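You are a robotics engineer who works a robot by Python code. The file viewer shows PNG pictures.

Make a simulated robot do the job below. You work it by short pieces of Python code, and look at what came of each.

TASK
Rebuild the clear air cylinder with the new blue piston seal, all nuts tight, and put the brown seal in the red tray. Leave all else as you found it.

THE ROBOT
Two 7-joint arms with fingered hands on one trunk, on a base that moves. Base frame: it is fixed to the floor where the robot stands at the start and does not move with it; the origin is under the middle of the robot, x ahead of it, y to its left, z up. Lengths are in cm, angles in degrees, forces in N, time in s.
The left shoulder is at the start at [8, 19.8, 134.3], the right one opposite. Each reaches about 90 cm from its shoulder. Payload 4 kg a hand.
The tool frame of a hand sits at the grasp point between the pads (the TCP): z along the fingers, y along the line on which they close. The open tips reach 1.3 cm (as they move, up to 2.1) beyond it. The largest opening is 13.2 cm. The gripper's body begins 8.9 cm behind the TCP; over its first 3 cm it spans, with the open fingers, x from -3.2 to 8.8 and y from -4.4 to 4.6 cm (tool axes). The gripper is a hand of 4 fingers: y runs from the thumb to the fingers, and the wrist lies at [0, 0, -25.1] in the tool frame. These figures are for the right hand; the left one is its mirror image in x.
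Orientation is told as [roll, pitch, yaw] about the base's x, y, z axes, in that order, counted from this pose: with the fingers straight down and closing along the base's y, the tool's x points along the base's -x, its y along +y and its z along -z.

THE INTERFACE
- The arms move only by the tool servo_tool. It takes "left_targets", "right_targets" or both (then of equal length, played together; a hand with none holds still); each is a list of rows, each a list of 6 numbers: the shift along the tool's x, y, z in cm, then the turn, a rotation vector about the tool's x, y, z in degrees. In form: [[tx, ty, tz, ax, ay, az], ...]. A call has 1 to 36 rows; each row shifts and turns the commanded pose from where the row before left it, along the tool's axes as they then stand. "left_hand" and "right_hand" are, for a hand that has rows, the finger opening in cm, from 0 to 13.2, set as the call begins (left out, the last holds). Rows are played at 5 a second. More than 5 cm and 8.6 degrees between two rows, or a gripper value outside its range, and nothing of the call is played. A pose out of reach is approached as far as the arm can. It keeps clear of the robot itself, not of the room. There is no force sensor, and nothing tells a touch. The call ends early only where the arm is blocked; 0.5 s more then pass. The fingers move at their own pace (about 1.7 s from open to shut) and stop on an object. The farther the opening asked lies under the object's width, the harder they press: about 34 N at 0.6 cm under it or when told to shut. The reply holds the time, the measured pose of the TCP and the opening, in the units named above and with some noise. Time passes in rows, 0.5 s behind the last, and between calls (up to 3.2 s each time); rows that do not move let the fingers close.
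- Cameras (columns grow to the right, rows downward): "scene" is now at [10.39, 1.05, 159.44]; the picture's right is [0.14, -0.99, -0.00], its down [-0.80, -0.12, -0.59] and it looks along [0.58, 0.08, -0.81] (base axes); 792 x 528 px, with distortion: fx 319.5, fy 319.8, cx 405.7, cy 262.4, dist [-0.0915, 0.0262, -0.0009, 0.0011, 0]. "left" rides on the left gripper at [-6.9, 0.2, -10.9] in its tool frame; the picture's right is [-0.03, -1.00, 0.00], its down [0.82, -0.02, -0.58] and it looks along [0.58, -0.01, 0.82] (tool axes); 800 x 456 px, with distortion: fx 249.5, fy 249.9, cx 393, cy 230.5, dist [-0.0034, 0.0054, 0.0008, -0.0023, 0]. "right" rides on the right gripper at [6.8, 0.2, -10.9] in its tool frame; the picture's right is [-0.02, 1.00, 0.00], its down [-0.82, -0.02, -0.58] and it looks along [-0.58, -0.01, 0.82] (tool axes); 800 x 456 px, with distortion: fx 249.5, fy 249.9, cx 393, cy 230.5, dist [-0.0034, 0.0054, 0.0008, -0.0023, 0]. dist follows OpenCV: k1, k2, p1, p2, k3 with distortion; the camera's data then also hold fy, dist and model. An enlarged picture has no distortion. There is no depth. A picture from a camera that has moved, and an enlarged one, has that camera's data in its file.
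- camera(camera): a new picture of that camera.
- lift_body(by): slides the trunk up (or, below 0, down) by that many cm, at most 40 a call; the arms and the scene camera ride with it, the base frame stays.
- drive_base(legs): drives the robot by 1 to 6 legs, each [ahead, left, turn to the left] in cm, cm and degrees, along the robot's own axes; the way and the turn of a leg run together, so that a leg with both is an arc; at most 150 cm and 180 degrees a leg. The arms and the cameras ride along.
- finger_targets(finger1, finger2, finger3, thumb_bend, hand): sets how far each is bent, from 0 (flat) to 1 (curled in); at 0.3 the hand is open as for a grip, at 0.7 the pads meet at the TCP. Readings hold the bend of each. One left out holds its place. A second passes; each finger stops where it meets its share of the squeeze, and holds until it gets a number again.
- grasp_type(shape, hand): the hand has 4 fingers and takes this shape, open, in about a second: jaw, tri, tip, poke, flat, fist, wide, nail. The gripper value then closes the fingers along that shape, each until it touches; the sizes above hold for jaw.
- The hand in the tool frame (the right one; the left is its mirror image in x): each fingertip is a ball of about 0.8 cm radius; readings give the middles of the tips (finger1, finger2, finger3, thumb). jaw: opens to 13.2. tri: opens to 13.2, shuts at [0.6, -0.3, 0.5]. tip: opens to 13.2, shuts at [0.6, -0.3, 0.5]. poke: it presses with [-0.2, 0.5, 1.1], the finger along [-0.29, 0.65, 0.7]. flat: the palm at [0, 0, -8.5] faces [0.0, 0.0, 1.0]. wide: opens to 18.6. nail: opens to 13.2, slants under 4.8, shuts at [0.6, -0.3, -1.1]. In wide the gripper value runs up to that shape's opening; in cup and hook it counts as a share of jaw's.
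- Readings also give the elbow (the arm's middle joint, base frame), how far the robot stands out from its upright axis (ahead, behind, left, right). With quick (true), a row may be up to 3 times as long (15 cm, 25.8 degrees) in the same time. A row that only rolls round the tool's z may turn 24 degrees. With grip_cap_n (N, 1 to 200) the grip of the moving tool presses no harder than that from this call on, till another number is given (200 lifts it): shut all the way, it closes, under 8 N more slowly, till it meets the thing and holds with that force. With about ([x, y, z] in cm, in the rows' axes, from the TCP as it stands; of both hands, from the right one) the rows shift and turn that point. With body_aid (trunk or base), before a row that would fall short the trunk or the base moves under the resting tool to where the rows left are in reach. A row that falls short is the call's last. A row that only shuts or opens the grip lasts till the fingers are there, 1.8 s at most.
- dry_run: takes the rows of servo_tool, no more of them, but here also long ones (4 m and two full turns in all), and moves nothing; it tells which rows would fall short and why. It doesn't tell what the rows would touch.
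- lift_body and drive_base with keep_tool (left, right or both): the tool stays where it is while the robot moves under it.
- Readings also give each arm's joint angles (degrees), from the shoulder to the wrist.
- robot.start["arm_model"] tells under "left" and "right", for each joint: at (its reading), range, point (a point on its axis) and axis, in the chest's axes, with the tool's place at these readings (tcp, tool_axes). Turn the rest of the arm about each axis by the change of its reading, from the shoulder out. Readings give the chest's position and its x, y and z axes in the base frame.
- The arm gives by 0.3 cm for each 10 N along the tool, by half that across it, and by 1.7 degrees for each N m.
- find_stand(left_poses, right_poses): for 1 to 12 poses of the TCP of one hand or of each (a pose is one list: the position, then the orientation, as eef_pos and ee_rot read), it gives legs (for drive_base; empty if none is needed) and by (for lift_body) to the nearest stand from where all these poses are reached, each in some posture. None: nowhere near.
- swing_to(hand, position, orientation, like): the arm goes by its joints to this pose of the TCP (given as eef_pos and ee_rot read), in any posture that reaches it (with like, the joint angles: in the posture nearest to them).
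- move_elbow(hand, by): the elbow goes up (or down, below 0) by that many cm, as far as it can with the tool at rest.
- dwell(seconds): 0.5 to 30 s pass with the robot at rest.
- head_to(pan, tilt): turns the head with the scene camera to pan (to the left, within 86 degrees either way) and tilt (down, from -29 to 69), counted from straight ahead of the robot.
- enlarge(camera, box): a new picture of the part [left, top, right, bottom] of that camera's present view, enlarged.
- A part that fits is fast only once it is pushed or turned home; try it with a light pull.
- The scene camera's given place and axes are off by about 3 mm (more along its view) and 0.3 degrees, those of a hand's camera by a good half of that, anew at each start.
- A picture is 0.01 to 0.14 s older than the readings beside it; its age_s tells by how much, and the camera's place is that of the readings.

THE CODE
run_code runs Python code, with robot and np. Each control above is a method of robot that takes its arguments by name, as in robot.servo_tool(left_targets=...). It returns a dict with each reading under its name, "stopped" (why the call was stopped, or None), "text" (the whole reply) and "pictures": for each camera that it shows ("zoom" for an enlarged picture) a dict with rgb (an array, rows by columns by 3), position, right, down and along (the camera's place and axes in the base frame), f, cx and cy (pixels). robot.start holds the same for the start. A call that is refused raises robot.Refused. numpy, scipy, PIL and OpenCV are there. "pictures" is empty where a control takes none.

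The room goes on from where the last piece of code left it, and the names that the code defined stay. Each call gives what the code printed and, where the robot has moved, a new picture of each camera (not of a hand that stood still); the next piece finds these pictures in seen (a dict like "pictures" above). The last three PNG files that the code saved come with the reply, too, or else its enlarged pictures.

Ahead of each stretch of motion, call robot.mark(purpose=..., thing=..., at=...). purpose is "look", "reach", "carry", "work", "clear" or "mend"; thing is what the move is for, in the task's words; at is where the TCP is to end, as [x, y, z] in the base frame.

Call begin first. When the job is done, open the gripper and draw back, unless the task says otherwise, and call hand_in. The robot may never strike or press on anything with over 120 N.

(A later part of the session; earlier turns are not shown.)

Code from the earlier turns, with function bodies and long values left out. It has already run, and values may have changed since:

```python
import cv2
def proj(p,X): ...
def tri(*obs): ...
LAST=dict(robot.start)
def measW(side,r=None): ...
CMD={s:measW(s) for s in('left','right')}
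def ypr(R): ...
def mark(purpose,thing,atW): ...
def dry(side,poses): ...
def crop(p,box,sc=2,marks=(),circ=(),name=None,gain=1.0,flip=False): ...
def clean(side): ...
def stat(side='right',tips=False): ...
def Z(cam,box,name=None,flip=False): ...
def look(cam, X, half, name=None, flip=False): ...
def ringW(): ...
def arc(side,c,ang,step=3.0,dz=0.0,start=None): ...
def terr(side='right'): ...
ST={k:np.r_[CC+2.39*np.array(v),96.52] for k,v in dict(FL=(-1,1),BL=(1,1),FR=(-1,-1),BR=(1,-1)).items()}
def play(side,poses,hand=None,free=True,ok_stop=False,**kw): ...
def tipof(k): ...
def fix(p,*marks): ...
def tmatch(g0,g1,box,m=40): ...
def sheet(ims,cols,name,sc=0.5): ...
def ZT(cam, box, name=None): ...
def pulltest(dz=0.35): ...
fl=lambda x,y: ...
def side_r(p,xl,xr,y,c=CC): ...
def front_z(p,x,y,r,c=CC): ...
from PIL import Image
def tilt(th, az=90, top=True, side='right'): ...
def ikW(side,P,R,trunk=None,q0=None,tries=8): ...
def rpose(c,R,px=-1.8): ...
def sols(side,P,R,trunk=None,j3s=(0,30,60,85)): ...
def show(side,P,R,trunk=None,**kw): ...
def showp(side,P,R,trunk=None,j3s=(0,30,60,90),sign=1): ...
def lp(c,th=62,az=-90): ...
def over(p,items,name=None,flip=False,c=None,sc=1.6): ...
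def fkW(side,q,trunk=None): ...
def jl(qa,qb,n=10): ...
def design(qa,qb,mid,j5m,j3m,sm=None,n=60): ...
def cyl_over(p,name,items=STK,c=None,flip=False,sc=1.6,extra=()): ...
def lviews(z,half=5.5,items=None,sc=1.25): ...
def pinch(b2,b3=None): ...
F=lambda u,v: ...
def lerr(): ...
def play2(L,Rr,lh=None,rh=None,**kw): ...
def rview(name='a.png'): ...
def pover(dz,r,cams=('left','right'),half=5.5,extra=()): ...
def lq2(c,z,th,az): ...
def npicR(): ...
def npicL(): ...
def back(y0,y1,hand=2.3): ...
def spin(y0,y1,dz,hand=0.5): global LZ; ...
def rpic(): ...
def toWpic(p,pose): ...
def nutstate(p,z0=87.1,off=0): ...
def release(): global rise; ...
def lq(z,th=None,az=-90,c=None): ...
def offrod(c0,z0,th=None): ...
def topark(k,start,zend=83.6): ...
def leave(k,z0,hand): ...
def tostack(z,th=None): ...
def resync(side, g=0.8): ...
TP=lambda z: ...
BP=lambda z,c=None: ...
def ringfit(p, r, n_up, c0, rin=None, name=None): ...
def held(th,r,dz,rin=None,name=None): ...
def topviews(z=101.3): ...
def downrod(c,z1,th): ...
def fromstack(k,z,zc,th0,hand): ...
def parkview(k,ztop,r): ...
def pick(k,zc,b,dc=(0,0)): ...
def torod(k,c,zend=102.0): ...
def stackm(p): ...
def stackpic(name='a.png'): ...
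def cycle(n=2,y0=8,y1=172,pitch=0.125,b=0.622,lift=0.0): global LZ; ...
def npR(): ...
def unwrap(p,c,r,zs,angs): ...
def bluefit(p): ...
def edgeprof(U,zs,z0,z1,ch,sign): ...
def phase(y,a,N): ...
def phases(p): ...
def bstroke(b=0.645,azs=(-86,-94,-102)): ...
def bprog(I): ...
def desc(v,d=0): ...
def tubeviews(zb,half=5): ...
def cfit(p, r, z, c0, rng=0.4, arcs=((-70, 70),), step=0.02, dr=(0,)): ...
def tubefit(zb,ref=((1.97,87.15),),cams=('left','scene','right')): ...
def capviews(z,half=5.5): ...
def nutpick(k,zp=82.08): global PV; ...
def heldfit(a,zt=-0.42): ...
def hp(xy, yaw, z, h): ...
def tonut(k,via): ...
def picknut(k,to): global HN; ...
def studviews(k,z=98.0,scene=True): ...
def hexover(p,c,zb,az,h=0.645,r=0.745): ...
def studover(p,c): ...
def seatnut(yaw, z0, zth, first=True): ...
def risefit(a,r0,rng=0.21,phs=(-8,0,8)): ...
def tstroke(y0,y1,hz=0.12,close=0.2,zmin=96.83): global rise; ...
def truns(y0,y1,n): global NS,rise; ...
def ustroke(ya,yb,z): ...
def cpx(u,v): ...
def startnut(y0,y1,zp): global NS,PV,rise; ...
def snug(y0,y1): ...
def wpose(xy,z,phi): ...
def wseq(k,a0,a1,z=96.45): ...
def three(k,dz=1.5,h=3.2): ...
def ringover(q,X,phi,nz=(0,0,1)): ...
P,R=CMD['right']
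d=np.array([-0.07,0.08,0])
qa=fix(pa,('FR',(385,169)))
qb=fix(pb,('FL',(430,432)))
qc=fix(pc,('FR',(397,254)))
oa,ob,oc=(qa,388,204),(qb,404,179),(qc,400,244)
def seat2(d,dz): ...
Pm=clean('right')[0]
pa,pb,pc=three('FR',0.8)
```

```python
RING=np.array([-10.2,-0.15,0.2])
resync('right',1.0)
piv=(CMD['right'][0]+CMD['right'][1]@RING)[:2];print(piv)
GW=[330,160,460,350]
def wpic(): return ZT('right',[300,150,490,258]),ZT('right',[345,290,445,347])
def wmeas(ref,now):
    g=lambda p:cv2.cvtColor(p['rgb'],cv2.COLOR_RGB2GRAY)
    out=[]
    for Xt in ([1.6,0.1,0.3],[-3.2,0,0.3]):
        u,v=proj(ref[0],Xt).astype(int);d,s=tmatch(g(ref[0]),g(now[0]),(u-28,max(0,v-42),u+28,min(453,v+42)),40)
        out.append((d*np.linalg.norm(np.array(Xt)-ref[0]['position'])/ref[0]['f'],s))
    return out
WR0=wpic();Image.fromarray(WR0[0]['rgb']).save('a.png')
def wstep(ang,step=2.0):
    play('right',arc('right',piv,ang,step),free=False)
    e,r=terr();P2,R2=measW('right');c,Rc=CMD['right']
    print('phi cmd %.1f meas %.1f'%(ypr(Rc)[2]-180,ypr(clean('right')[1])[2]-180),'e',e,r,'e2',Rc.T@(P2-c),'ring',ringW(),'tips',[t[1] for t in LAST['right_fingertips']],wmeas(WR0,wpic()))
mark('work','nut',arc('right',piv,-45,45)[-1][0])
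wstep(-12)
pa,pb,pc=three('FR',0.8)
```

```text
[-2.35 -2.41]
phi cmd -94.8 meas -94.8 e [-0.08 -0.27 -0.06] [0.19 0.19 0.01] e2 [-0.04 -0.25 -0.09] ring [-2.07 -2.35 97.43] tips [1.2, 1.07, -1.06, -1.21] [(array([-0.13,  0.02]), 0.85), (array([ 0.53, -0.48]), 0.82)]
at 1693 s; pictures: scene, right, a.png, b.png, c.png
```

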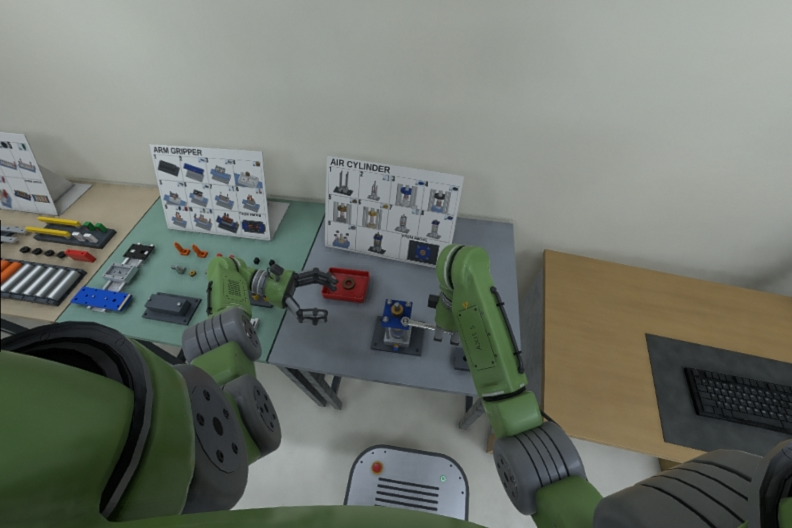

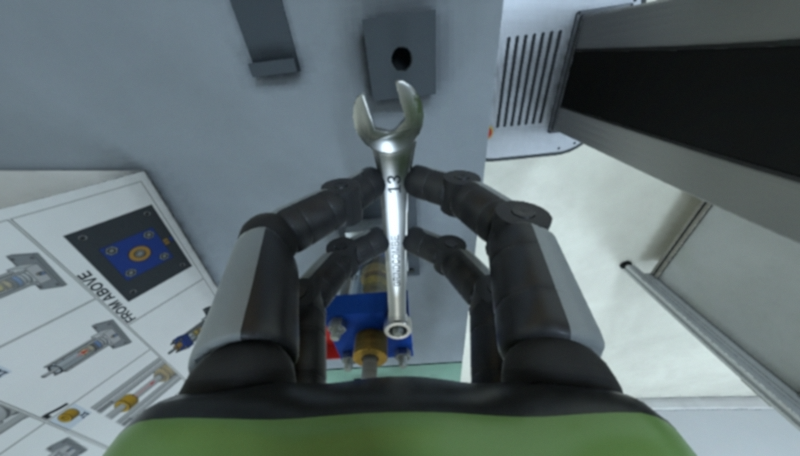

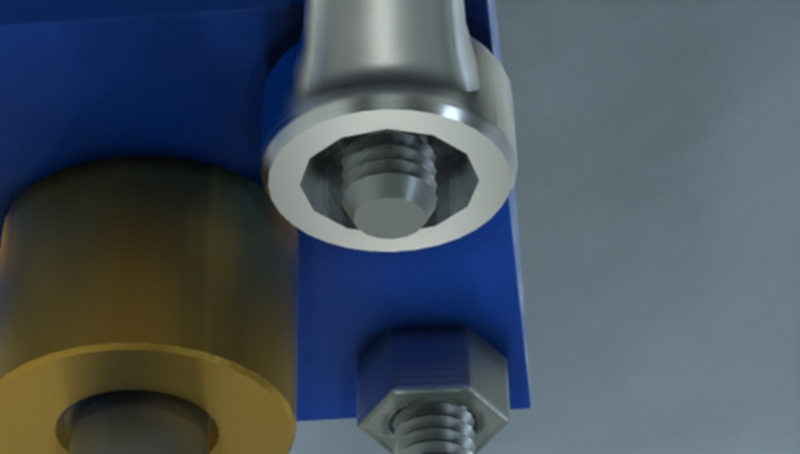

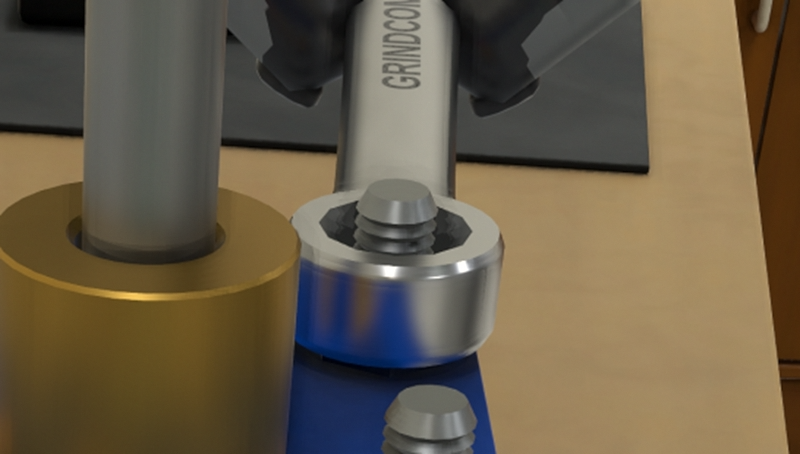

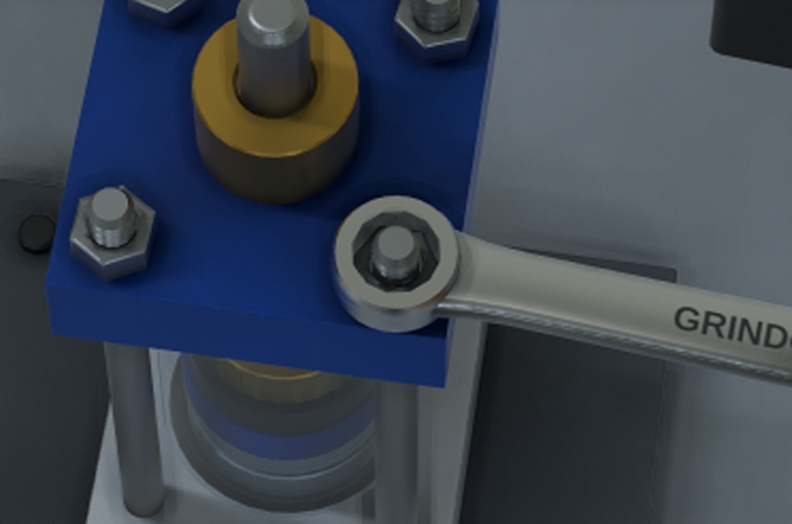

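```python
p1=look('scene',ST['FR']+[0,0,0.8],1.4)
q=fix(p1,('FR',(396,245)))
print(proj(p1,tipof('FR')))
crop(p1,(200,60,600,460),2,gain=1.8,name='a.png')
p2=look('left',ST['FR']+[0,0,0.1],1.6)
crop(p2,(100,100,700,454),1.5,gain=2.5,name='b.png')
p3=look('right',ST['FR']+[0,0,0.9],1.6)
crop(p3,(100,0,700,454),1.5,gain=1.5,name='c.png')
```

```text
[396.37 244.68]
at 1693 s; pictures: a.png, b.png, c.png
```

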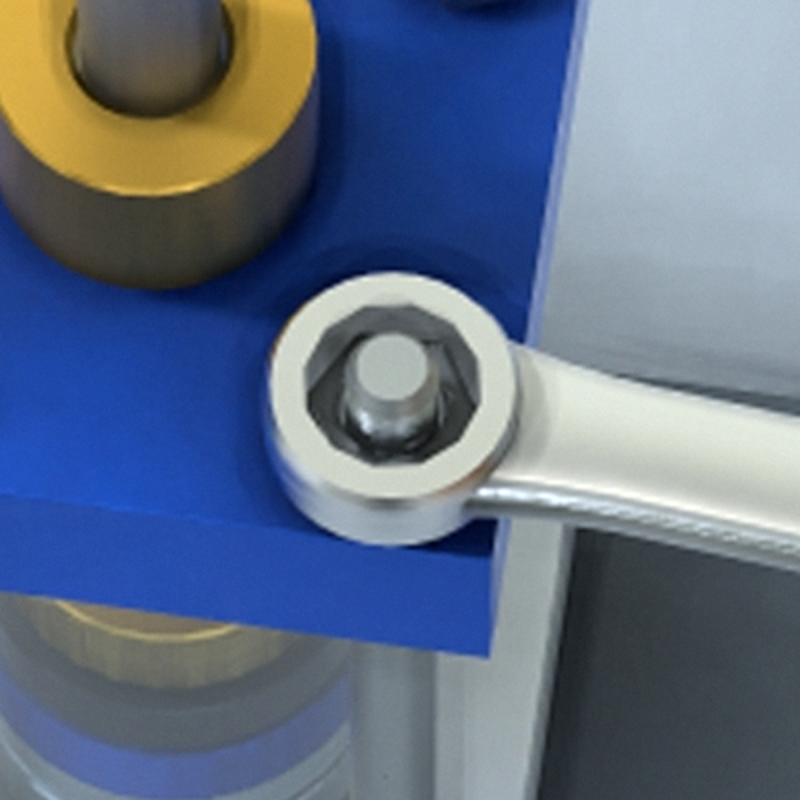

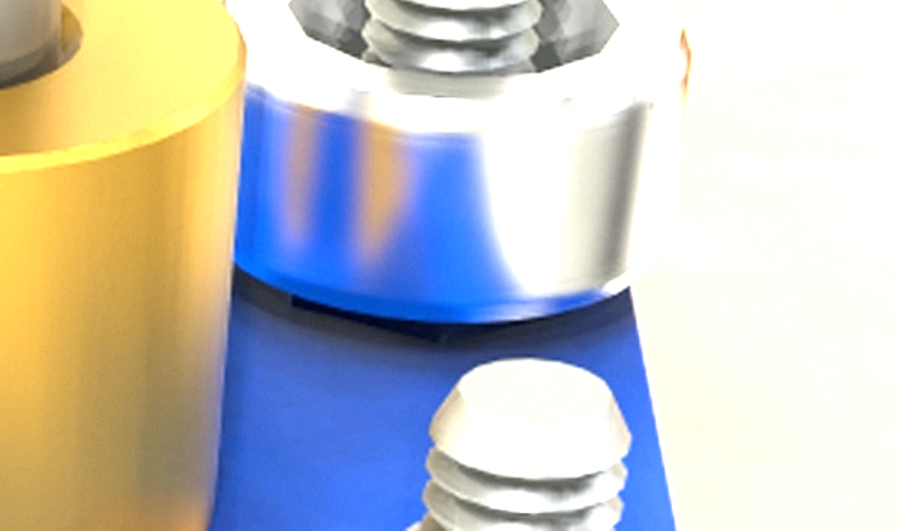

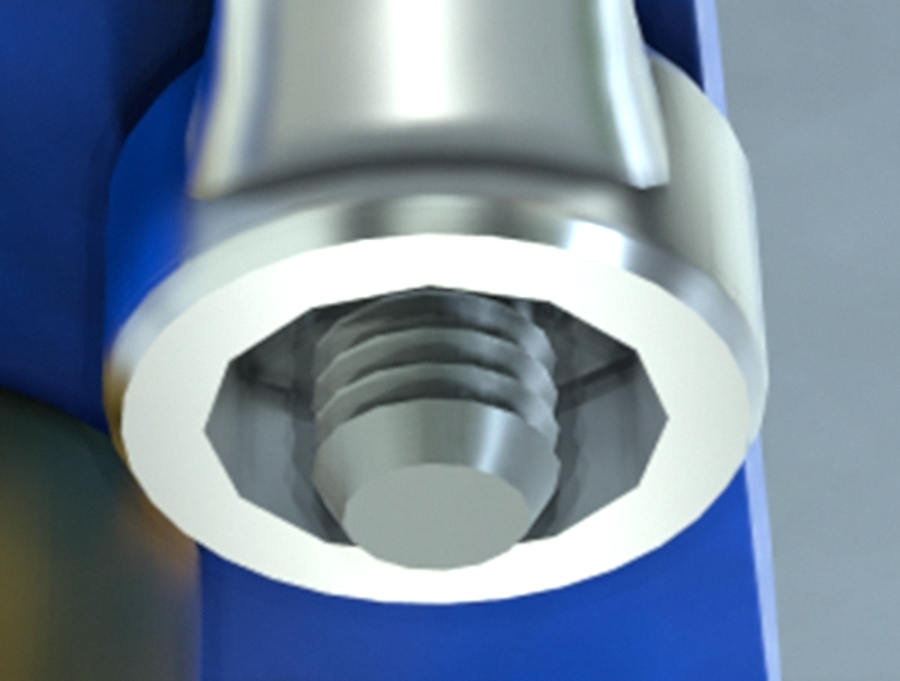

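```python
def ringuv(p):
    # ring centre in tool frame by template on the reference picture
    g=lambda p:cv2.cvtColor(p['rgb'],cv2.COLOR_RGB2GRAY)
    return None
def nutpic(k,name='a.png'):
    p1=look('scene',ST[k]+[0,0,0.8],1.4);u,v=proj(p1,ST[k]+[0,0,0.9]).astype(int)
    a=np.asarray(crop(p1,(u-90,v-90,u+90,v+90),2.5,gain=1.8))
    p3=look('right',ST[k]+[0,0,0.9],1.6)
    b=np.asarray(crop(p3,(150,0,650,454),1,gain=1.3))
    w=wpic();c=w[0]['rgb'][:,200:600]
    sheet([a,b,c],3,name,1);return p1,p3
wstep(-10)
nutpic('FR');
```

```text
phi cmd -104.8 meas -104.6 e [ 0.06 -0.33 -0.12] [ 0.28  0.3  -0.21] e2 [-0.07 -0.29 -0.03] ring [-2.08 -2.54 97.48] tips [1.2, 1.07, -1.06, -1.15] [(array([0.41, 0.48]), 0.7), (array([ 0.58, -0.36]), 0.84)]
at 1695 s; pictures: scene, right, a.png
```

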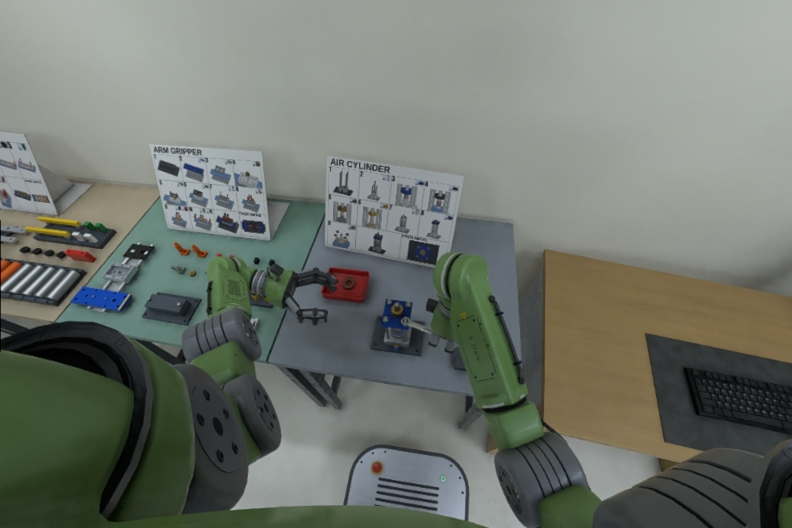

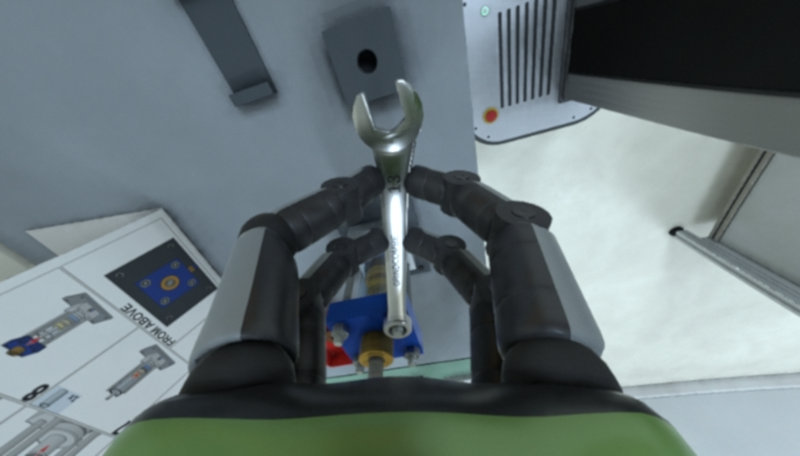

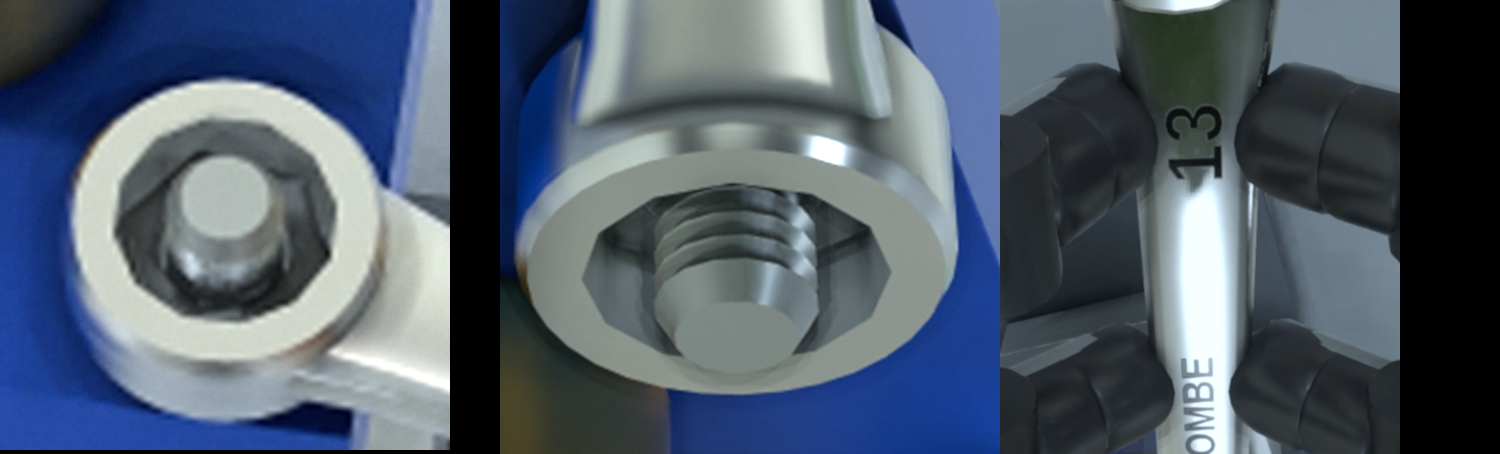

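```python
def grad(p):
    g=cv2.GaussianBlur(cv2.cvtColor(p['rgb'],cv2.COLOR_RGB2GRAY).astype(np.float32),(0,0),1.2);g=np.log(g+20)
    return np.sqrt(np.hypot(cv2.Sobel(g,cv2.CV_32F,1,0),cv2.Sobel(g,cv2.CV_32F,0,1)))
def wmeas(ref,now):
    out=[]
    for i,Xt,(a,b) in ((0,[1.6,0.12,0.3],(30,44)),(0,[-3.2,0.02,0.3],(20,40)),(1,RING,(85,55))):
        u,v=proj(ref[i],Xt).astype(int);d,s=tmatch(grad(ref[i]),grad(now[i]),(u-a,max(0,v-b),u+a,min(453,v+b)),70 if i else 25)
        out.append(np.r_[d*((np.array(Xt)-ref[i]['position'])@ref[i]['along'])/ref[i]['f'],s])
    return np.array(out).tolist().__repr__() and ' '.join(str(np.round(o,2)) for o in out)
print(wmeas(WR0,wpic()))
wstep(-14)
nutpic('FR');
```

```text
[-0.14  0.    0.78] [-0.04 -0.01  0.86] [ 0.12 -0.06  0.82]
phi cmd -118.8 meas -118.7 e [-0.01 -0.35  0.  ] [ 0.43  0.12 -0.16] e2 [-0.11 -0.39 -0.14] ring [-2.06 -2.56 97.39] tips [1.2, 1.07, -1.06, -1.15] [-0.18  0.01  0.78] [-0.03 -0.01  0.85] [ 0.2  -0.07  0.73]
at 1696 s; pictures: scene, right, a.png
```

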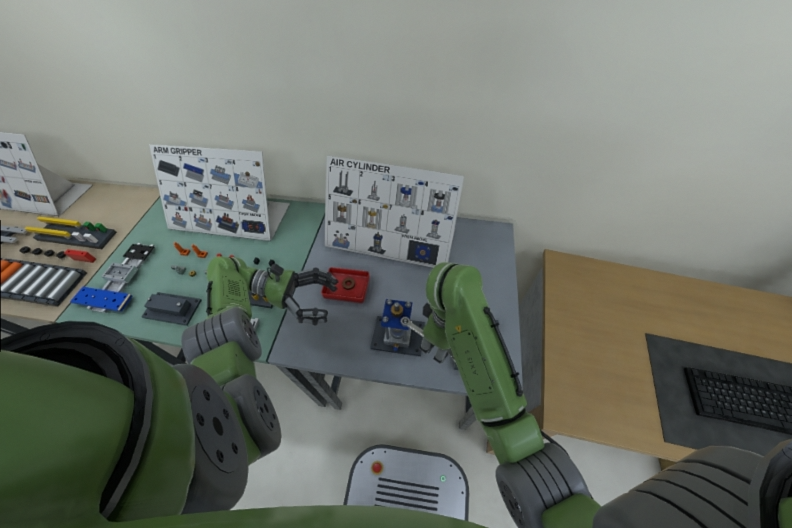

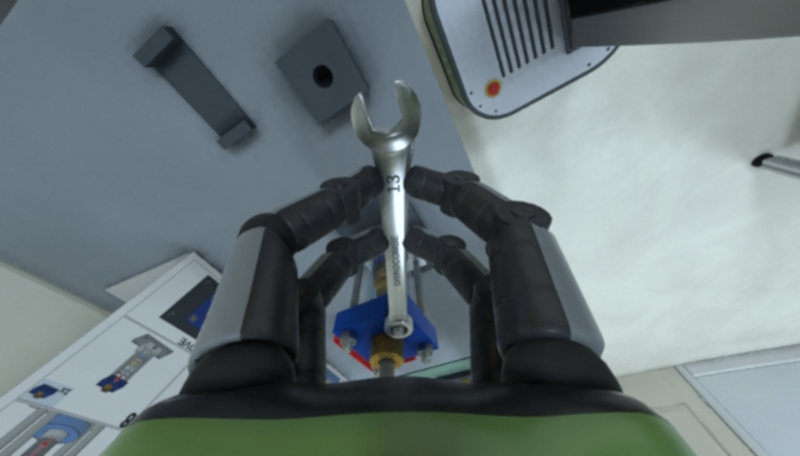

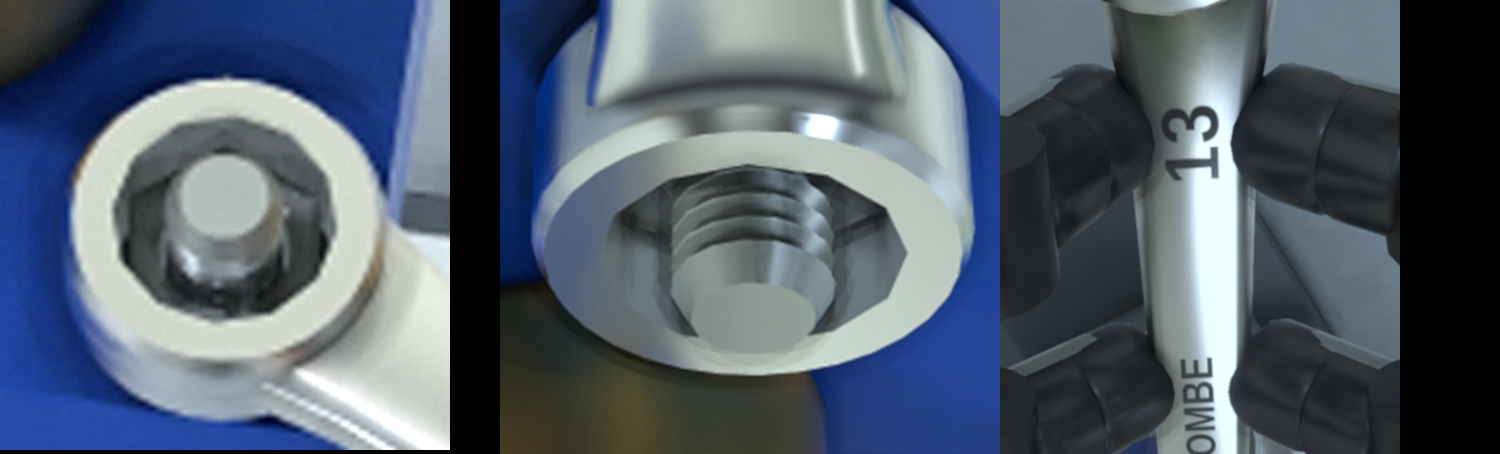

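```python
wstep(-14)
nutpic('FR');
```

```text
phi cmd -132.8 meas -132.6 e [-0.12 -0.37 -0.06] [ 0.85  0.03 -0.2 ] e2 [-0.1  -0.36  0.02] ring [-2.02 -2.55 97.46] tips [1.08, 1.07, -1.01, -1.15] [-0.2   0.02  0.8 ] [-0.04 -0.01  0.86] [ 0.21 -0.09  0.7 ]
at 1698 s; pictures: scene, right, a.png
```

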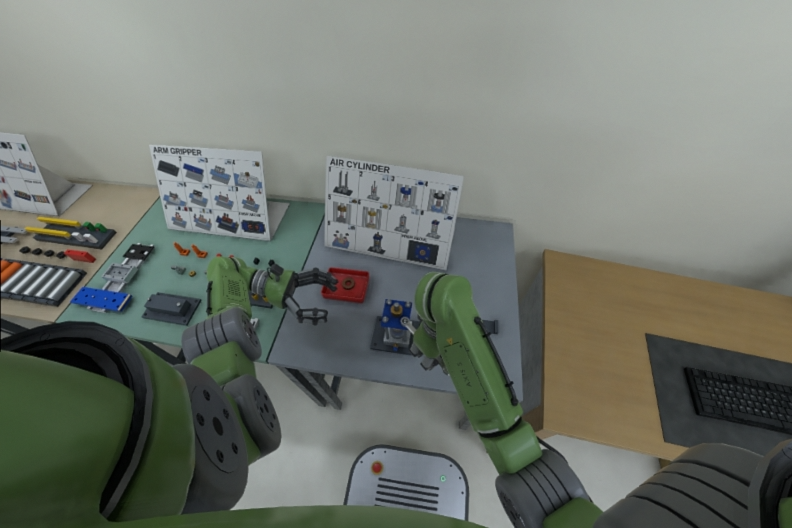

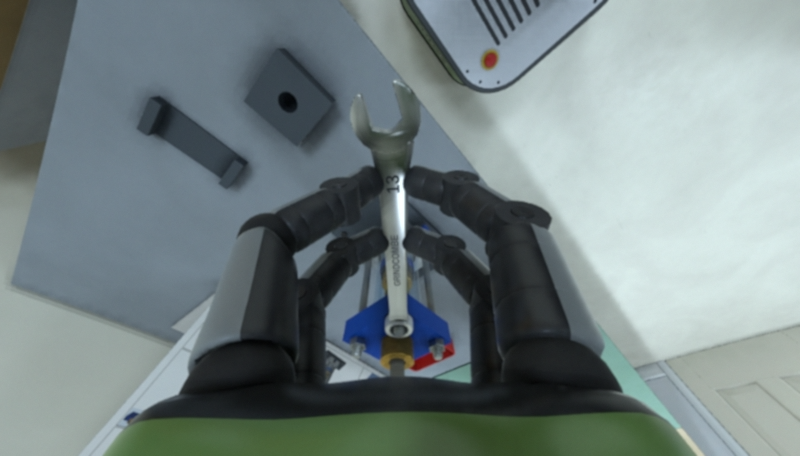

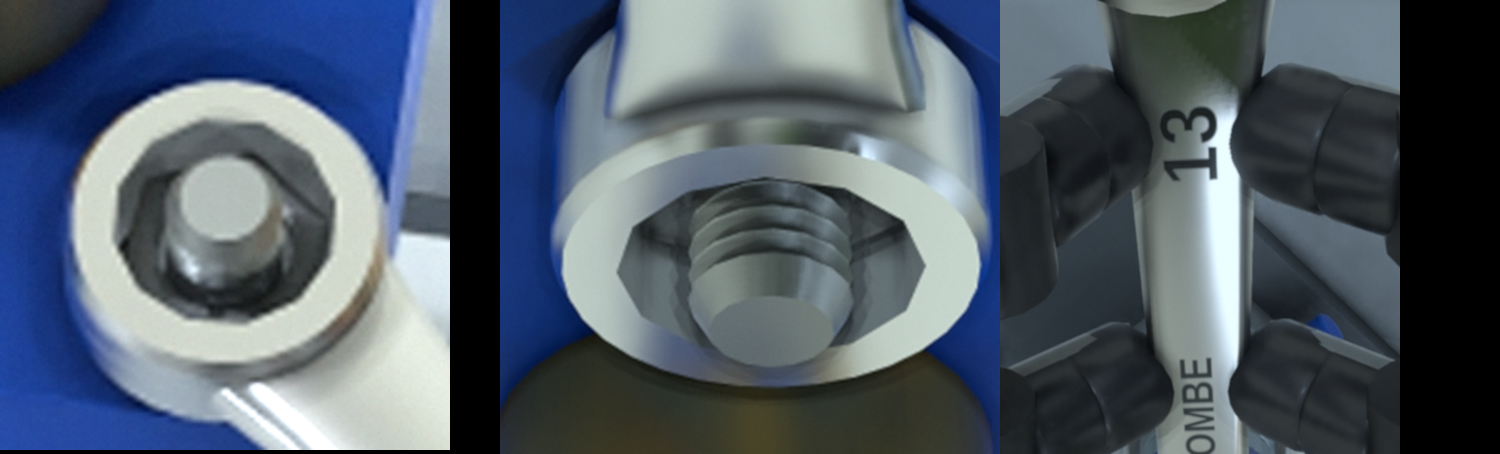

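```python
wstep(-14)
nutpic('FR');stat('right')
```

```text
phi cmd -146.8 meas -146.9 e [-0.19 -0.58 -0.09] [ 0.52 -0.25  0.05] e2 [-0.18 -0.29 -0.03] ring [-1.86 -2.8  97.55] tips [1.08, 1.07, -1.01, -1.3] [-0.27  0.03  0.79] [-0.04  0.    0.9 ] [ 0.31 -0.08  0.73]
right t 1700.2 pos [-10.49  -8.25  97.64] rpy [-0.47 -0.58 33.13] err [ 0.48 -0.38  0.09] [-0.3  -0.5  -0.05] open 1.07 j [-37. -29.  61.  81. 120. 147.  35.] trunk 141.48 stop None
at 1700 s; pictures: scene, right, a.png
```

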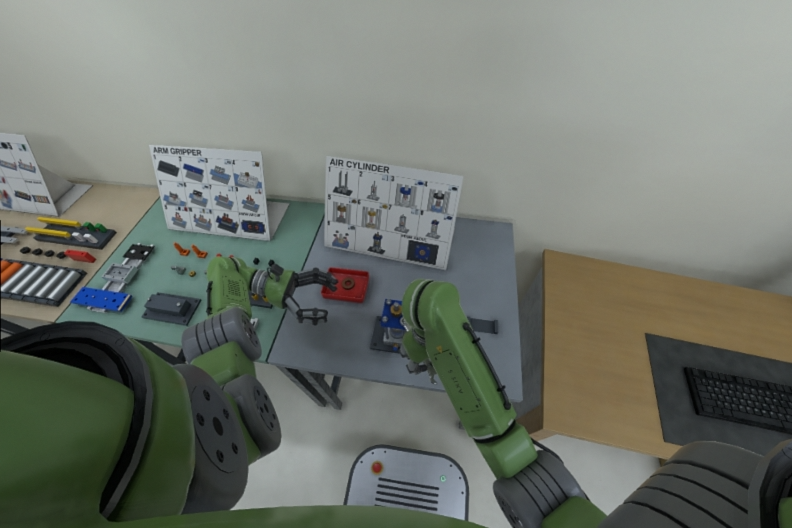

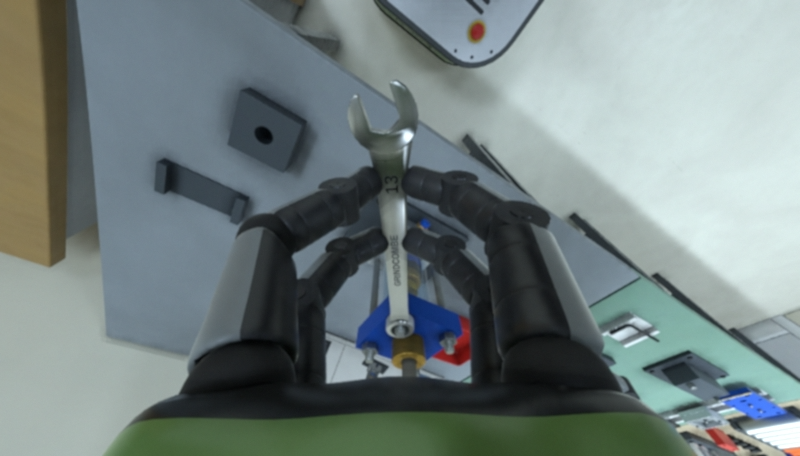

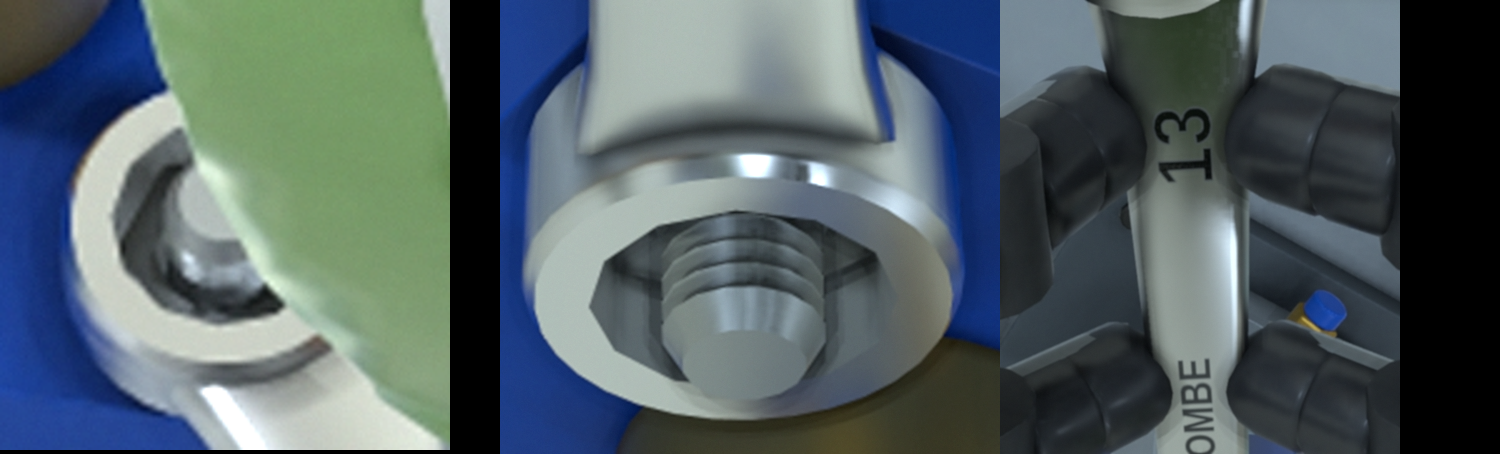

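```python
dry('right',arc('right',piv,-60,5))
wstep(-9)
nutpic('FR');stat('right')
```

```text
every row is in reach
phi cmd -155.8 meas -155.5 e [-0.26 -0.55 -0.1 ] [ 0.79 -0.3  -0.31] e2 [-0.15 -0.48  0.02] ring [-1.91 -2.75 97.56] tips [0.98, 1.07, -1.21, -1.43] [-0.29  0.02  0.73] [-0.04 -0.01  0.88] [ 0.38 -0.1   0.74]
right t 1701.7 pos [-11.26  -6.84  97.65] rpy [-0.75 -0.63 24.49] err [ 0.46 -0.39  0.1 ] [-0.6 -0.6  0.3] open 1.08 j [-40. -28.  59.  82. 119. 148.  45.] trunk 141.48 stop None
at 1702 s; pictures: scene, right, a.png
```

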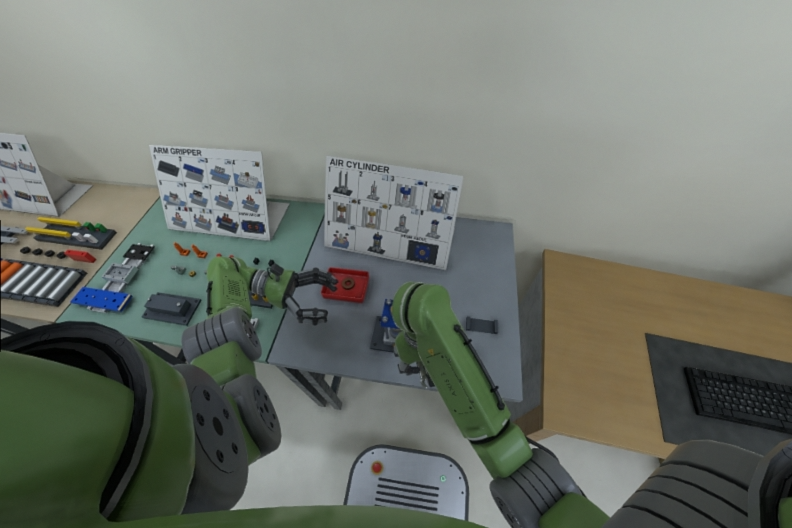

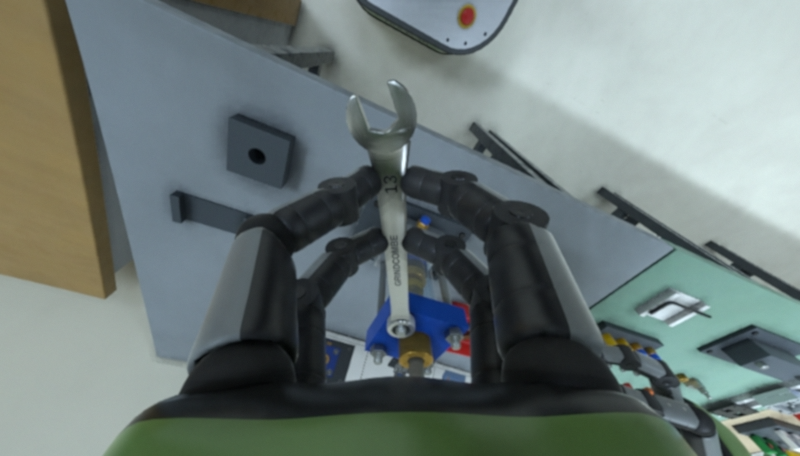

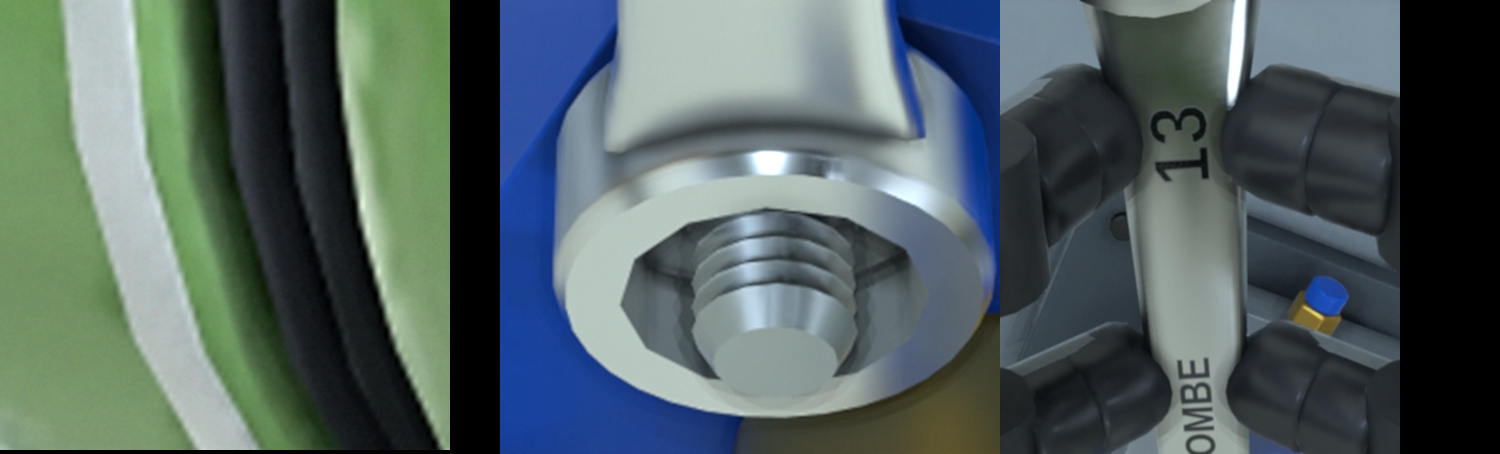

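```python
wstep(-9)
nutpic('FR');stat('right',True)
```

```text
phi cmd -164.8 meas -164.3 e [-0.11 -1.07  0.03] [ 0.99 -0.2  -0.52] e2 [-0.2  -0.93 -0.08] ring [-1.99 -3.33 97.41] tips [0.8, 1.02, -1.21, -1.62] [-0.29  0.02  0.42] [-0.04  0.    0.83] [ 0.67 -0.07  0.26]
right t 1702.9 pos [-11.85  -5.94  97.52] rpy [-0.94 -0.52 15.7 ] err [ 0.38 -1.   -0.03] [-0.9  -0.45  0.52] open 1.13 j [-42. -25.  57.  82. 116. 150.  54.] trunk 141.48 stop None
  tips [[1.85, 0.8, 0.34], [-1.81, 1.02, 0.36], [-1.83, -1.21, 0.53], [1.83, -1.62, 0.62]] [0.71, 0.69, 0.68, 0.65]
at 1703 s; pictures: scene, right, a.png
```

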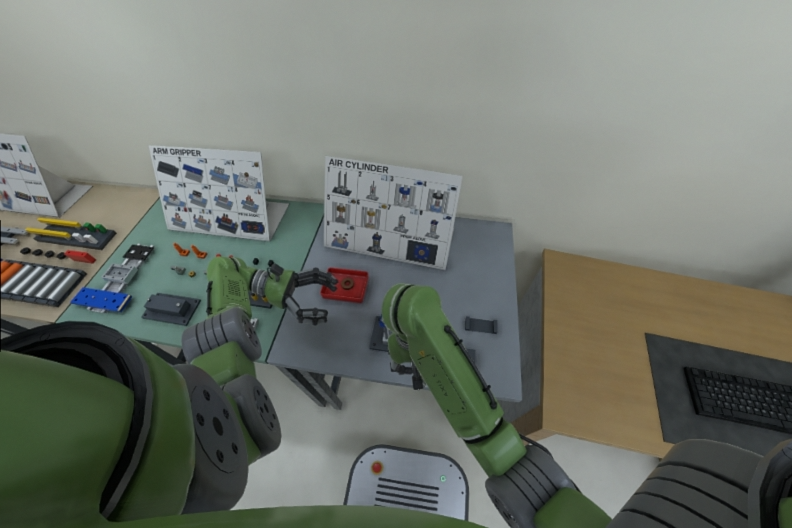

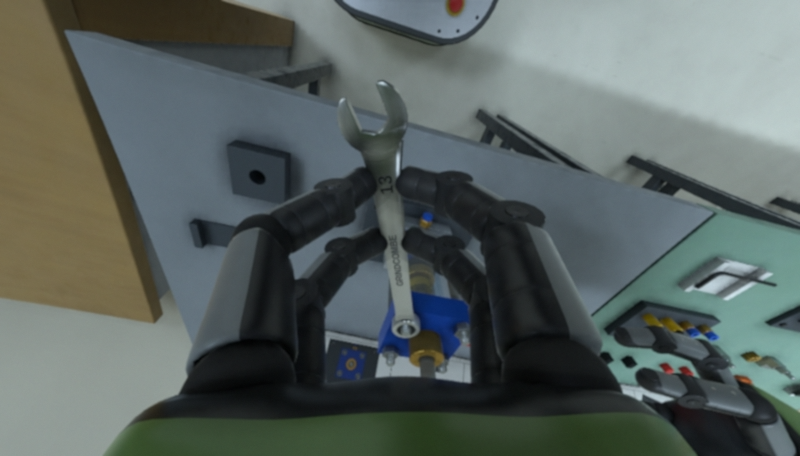

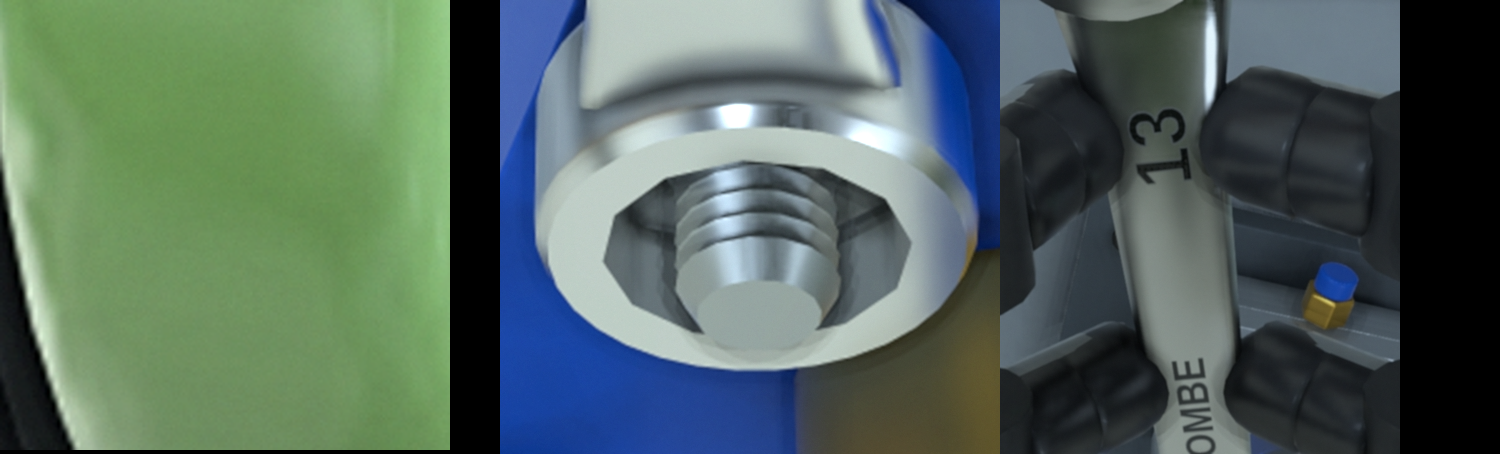

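```python
wstep(9,3)
nutpic('FR');stat('right',True)
```

```text
phi cmd -155.8 meas -156.5 e [-0.23  0.04  0.1 ] [0.25 0.12 0.65] e2 [-0.15  0.15  0.12] ring [-2.11 -2.38 97.29] tips [1.12, 1.02, -1.28, -1.28] [-0.25  0.01  0.82] [-0.2   0.01  0.88] [-0.1   0.02  0.75]
right t 1703.9 pos [-11.52  -6.32  97.46] rpy [-0.19 -0.21 23.53] err [ 0.19  0.14 -0.09] [-0.27  0.01 -0.65] open 1.04 j [-40. -27.  58.  82. 119. 149.  46.] trunk 141.58 stop None
  tips [[1.78, 1.12, 0.41], [-1.81, 1.02, 0.36], [-1.84, -1.28, 0.45], [1.88, -1.28, 0.55]] [0.69, 0.7, 0.68, 0.66]
at 1704 s; pictures: scene, right, left, a.png
```

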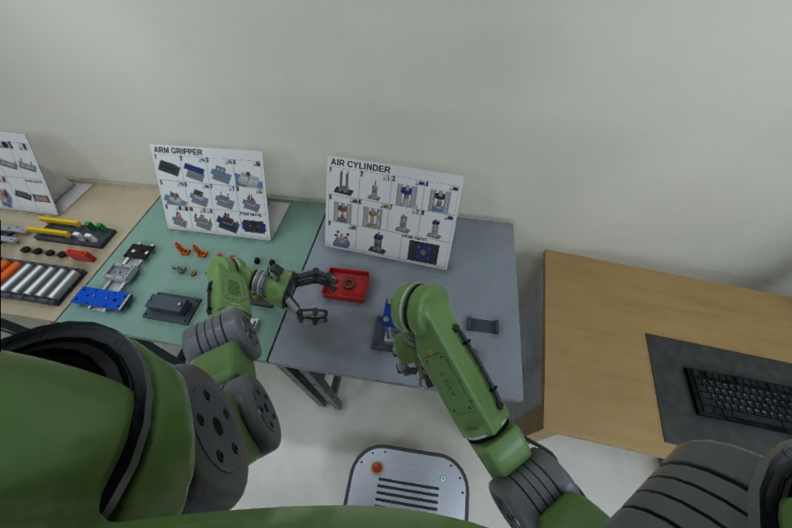

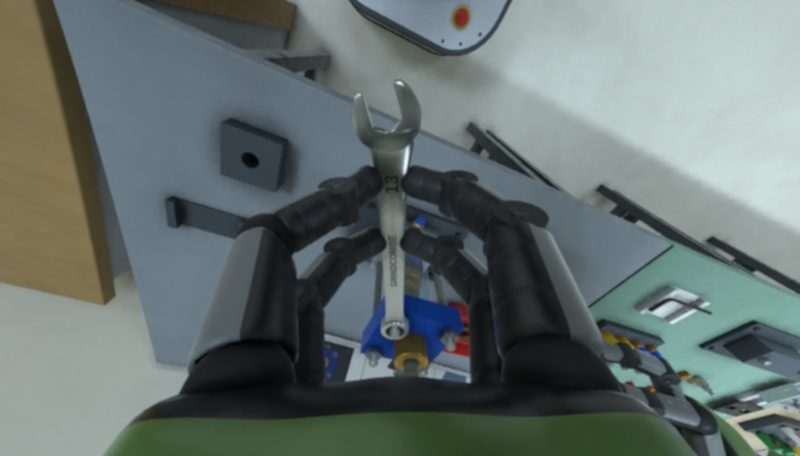

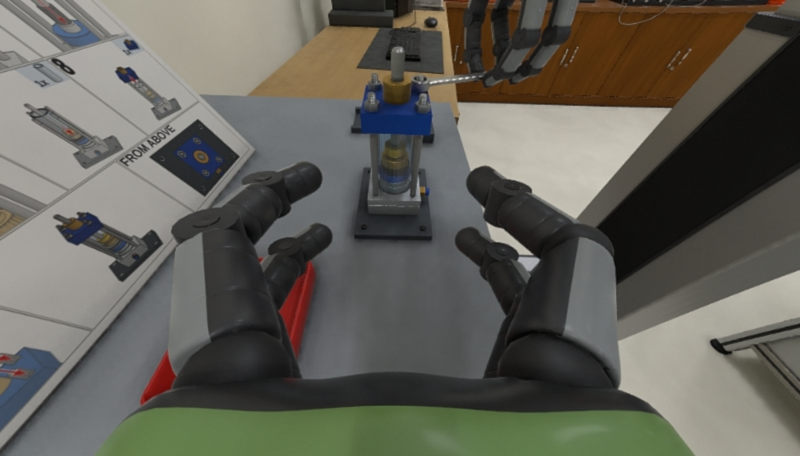

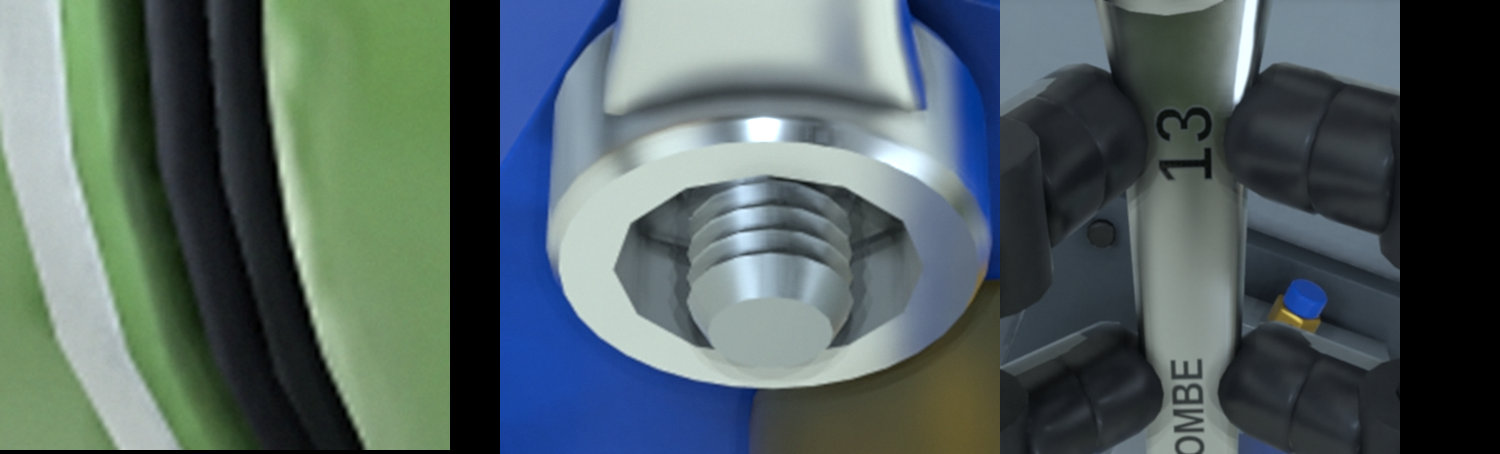

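```python
P,R=CMD['right']
mark('clear','nut',P+[0,0,2])
play('right',[(P+[0,0,z],R) for z in(0.15,0.45,0.9,1.6)],free=False)
stat('right');print(terr(),wmeas(WR0,wpic()))
look('left',ST['FR']+[0,0,1.2],3.5,'b.png');
```

```text
right t 1705.3 pos [-11.72  -6.34  99.2 ] rpy [-0.3  -0.21 23.97] err [-0.01  0.11  0.05] [-0.37 -0.04 -0.21] open 0.59 j [-40. -29.  63.  81. 116. 152.  42.] trunk 141.46 stop None
(array([-0.04,  0.1 , -0.05]), array([0.35, 0.12, 0.21])) [-0.28  0.29  0.14] [-0.26  0.01  0.31] [ 0.05 -0.61  0.14]
at 1705 s; pictures: scene, right, b.png
```

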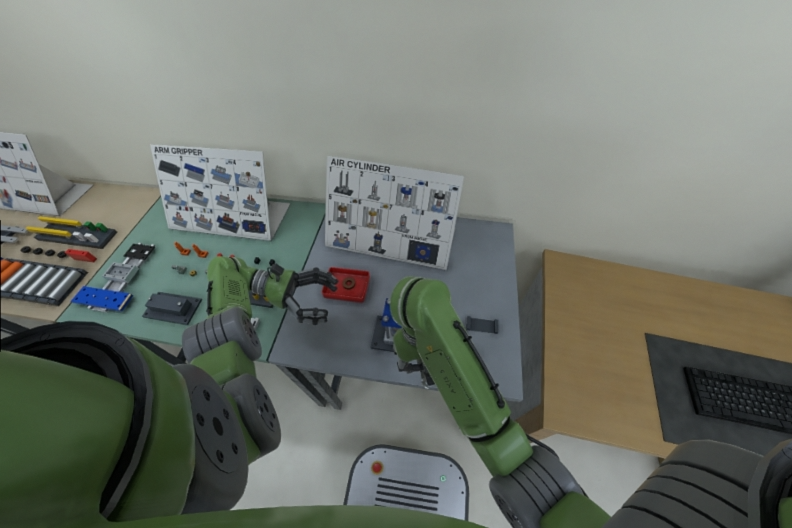

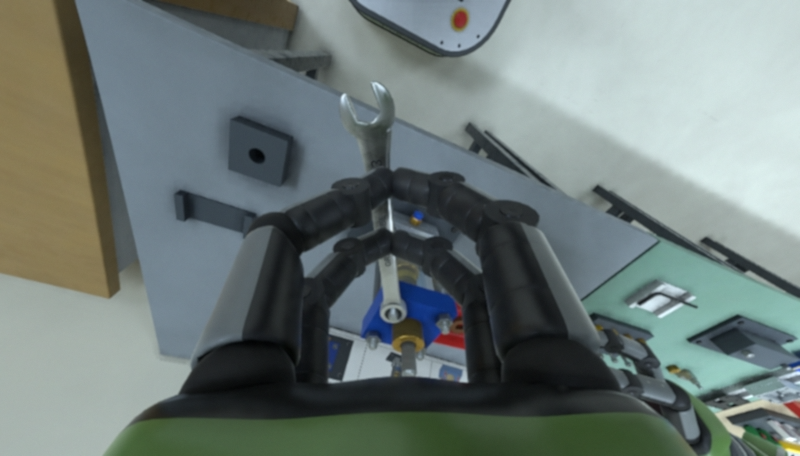

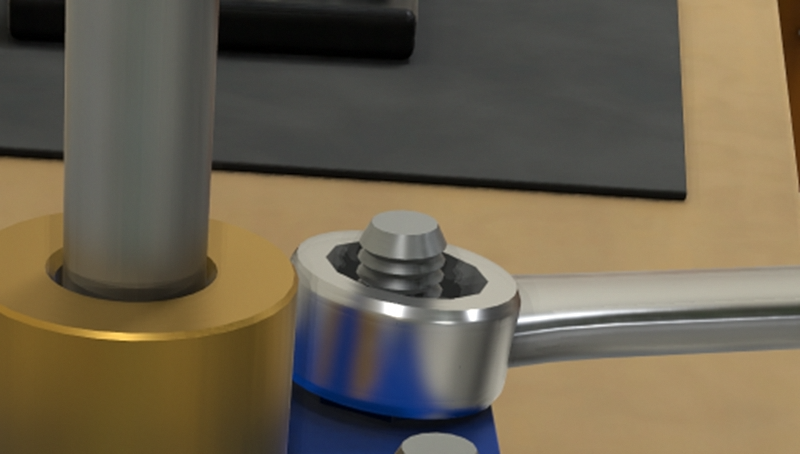

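```python
pa=Z('right',[290,70,490,184],'a.png')
pb=Z('left',[380,40,560,142],'b.png')
pc=Z('scene',[380,330,460,395],'c.png')
pa2=Z('right',[300,235,490,343])
```

```text
at 1705 s; pictures: a.png, b.png, c.png
```

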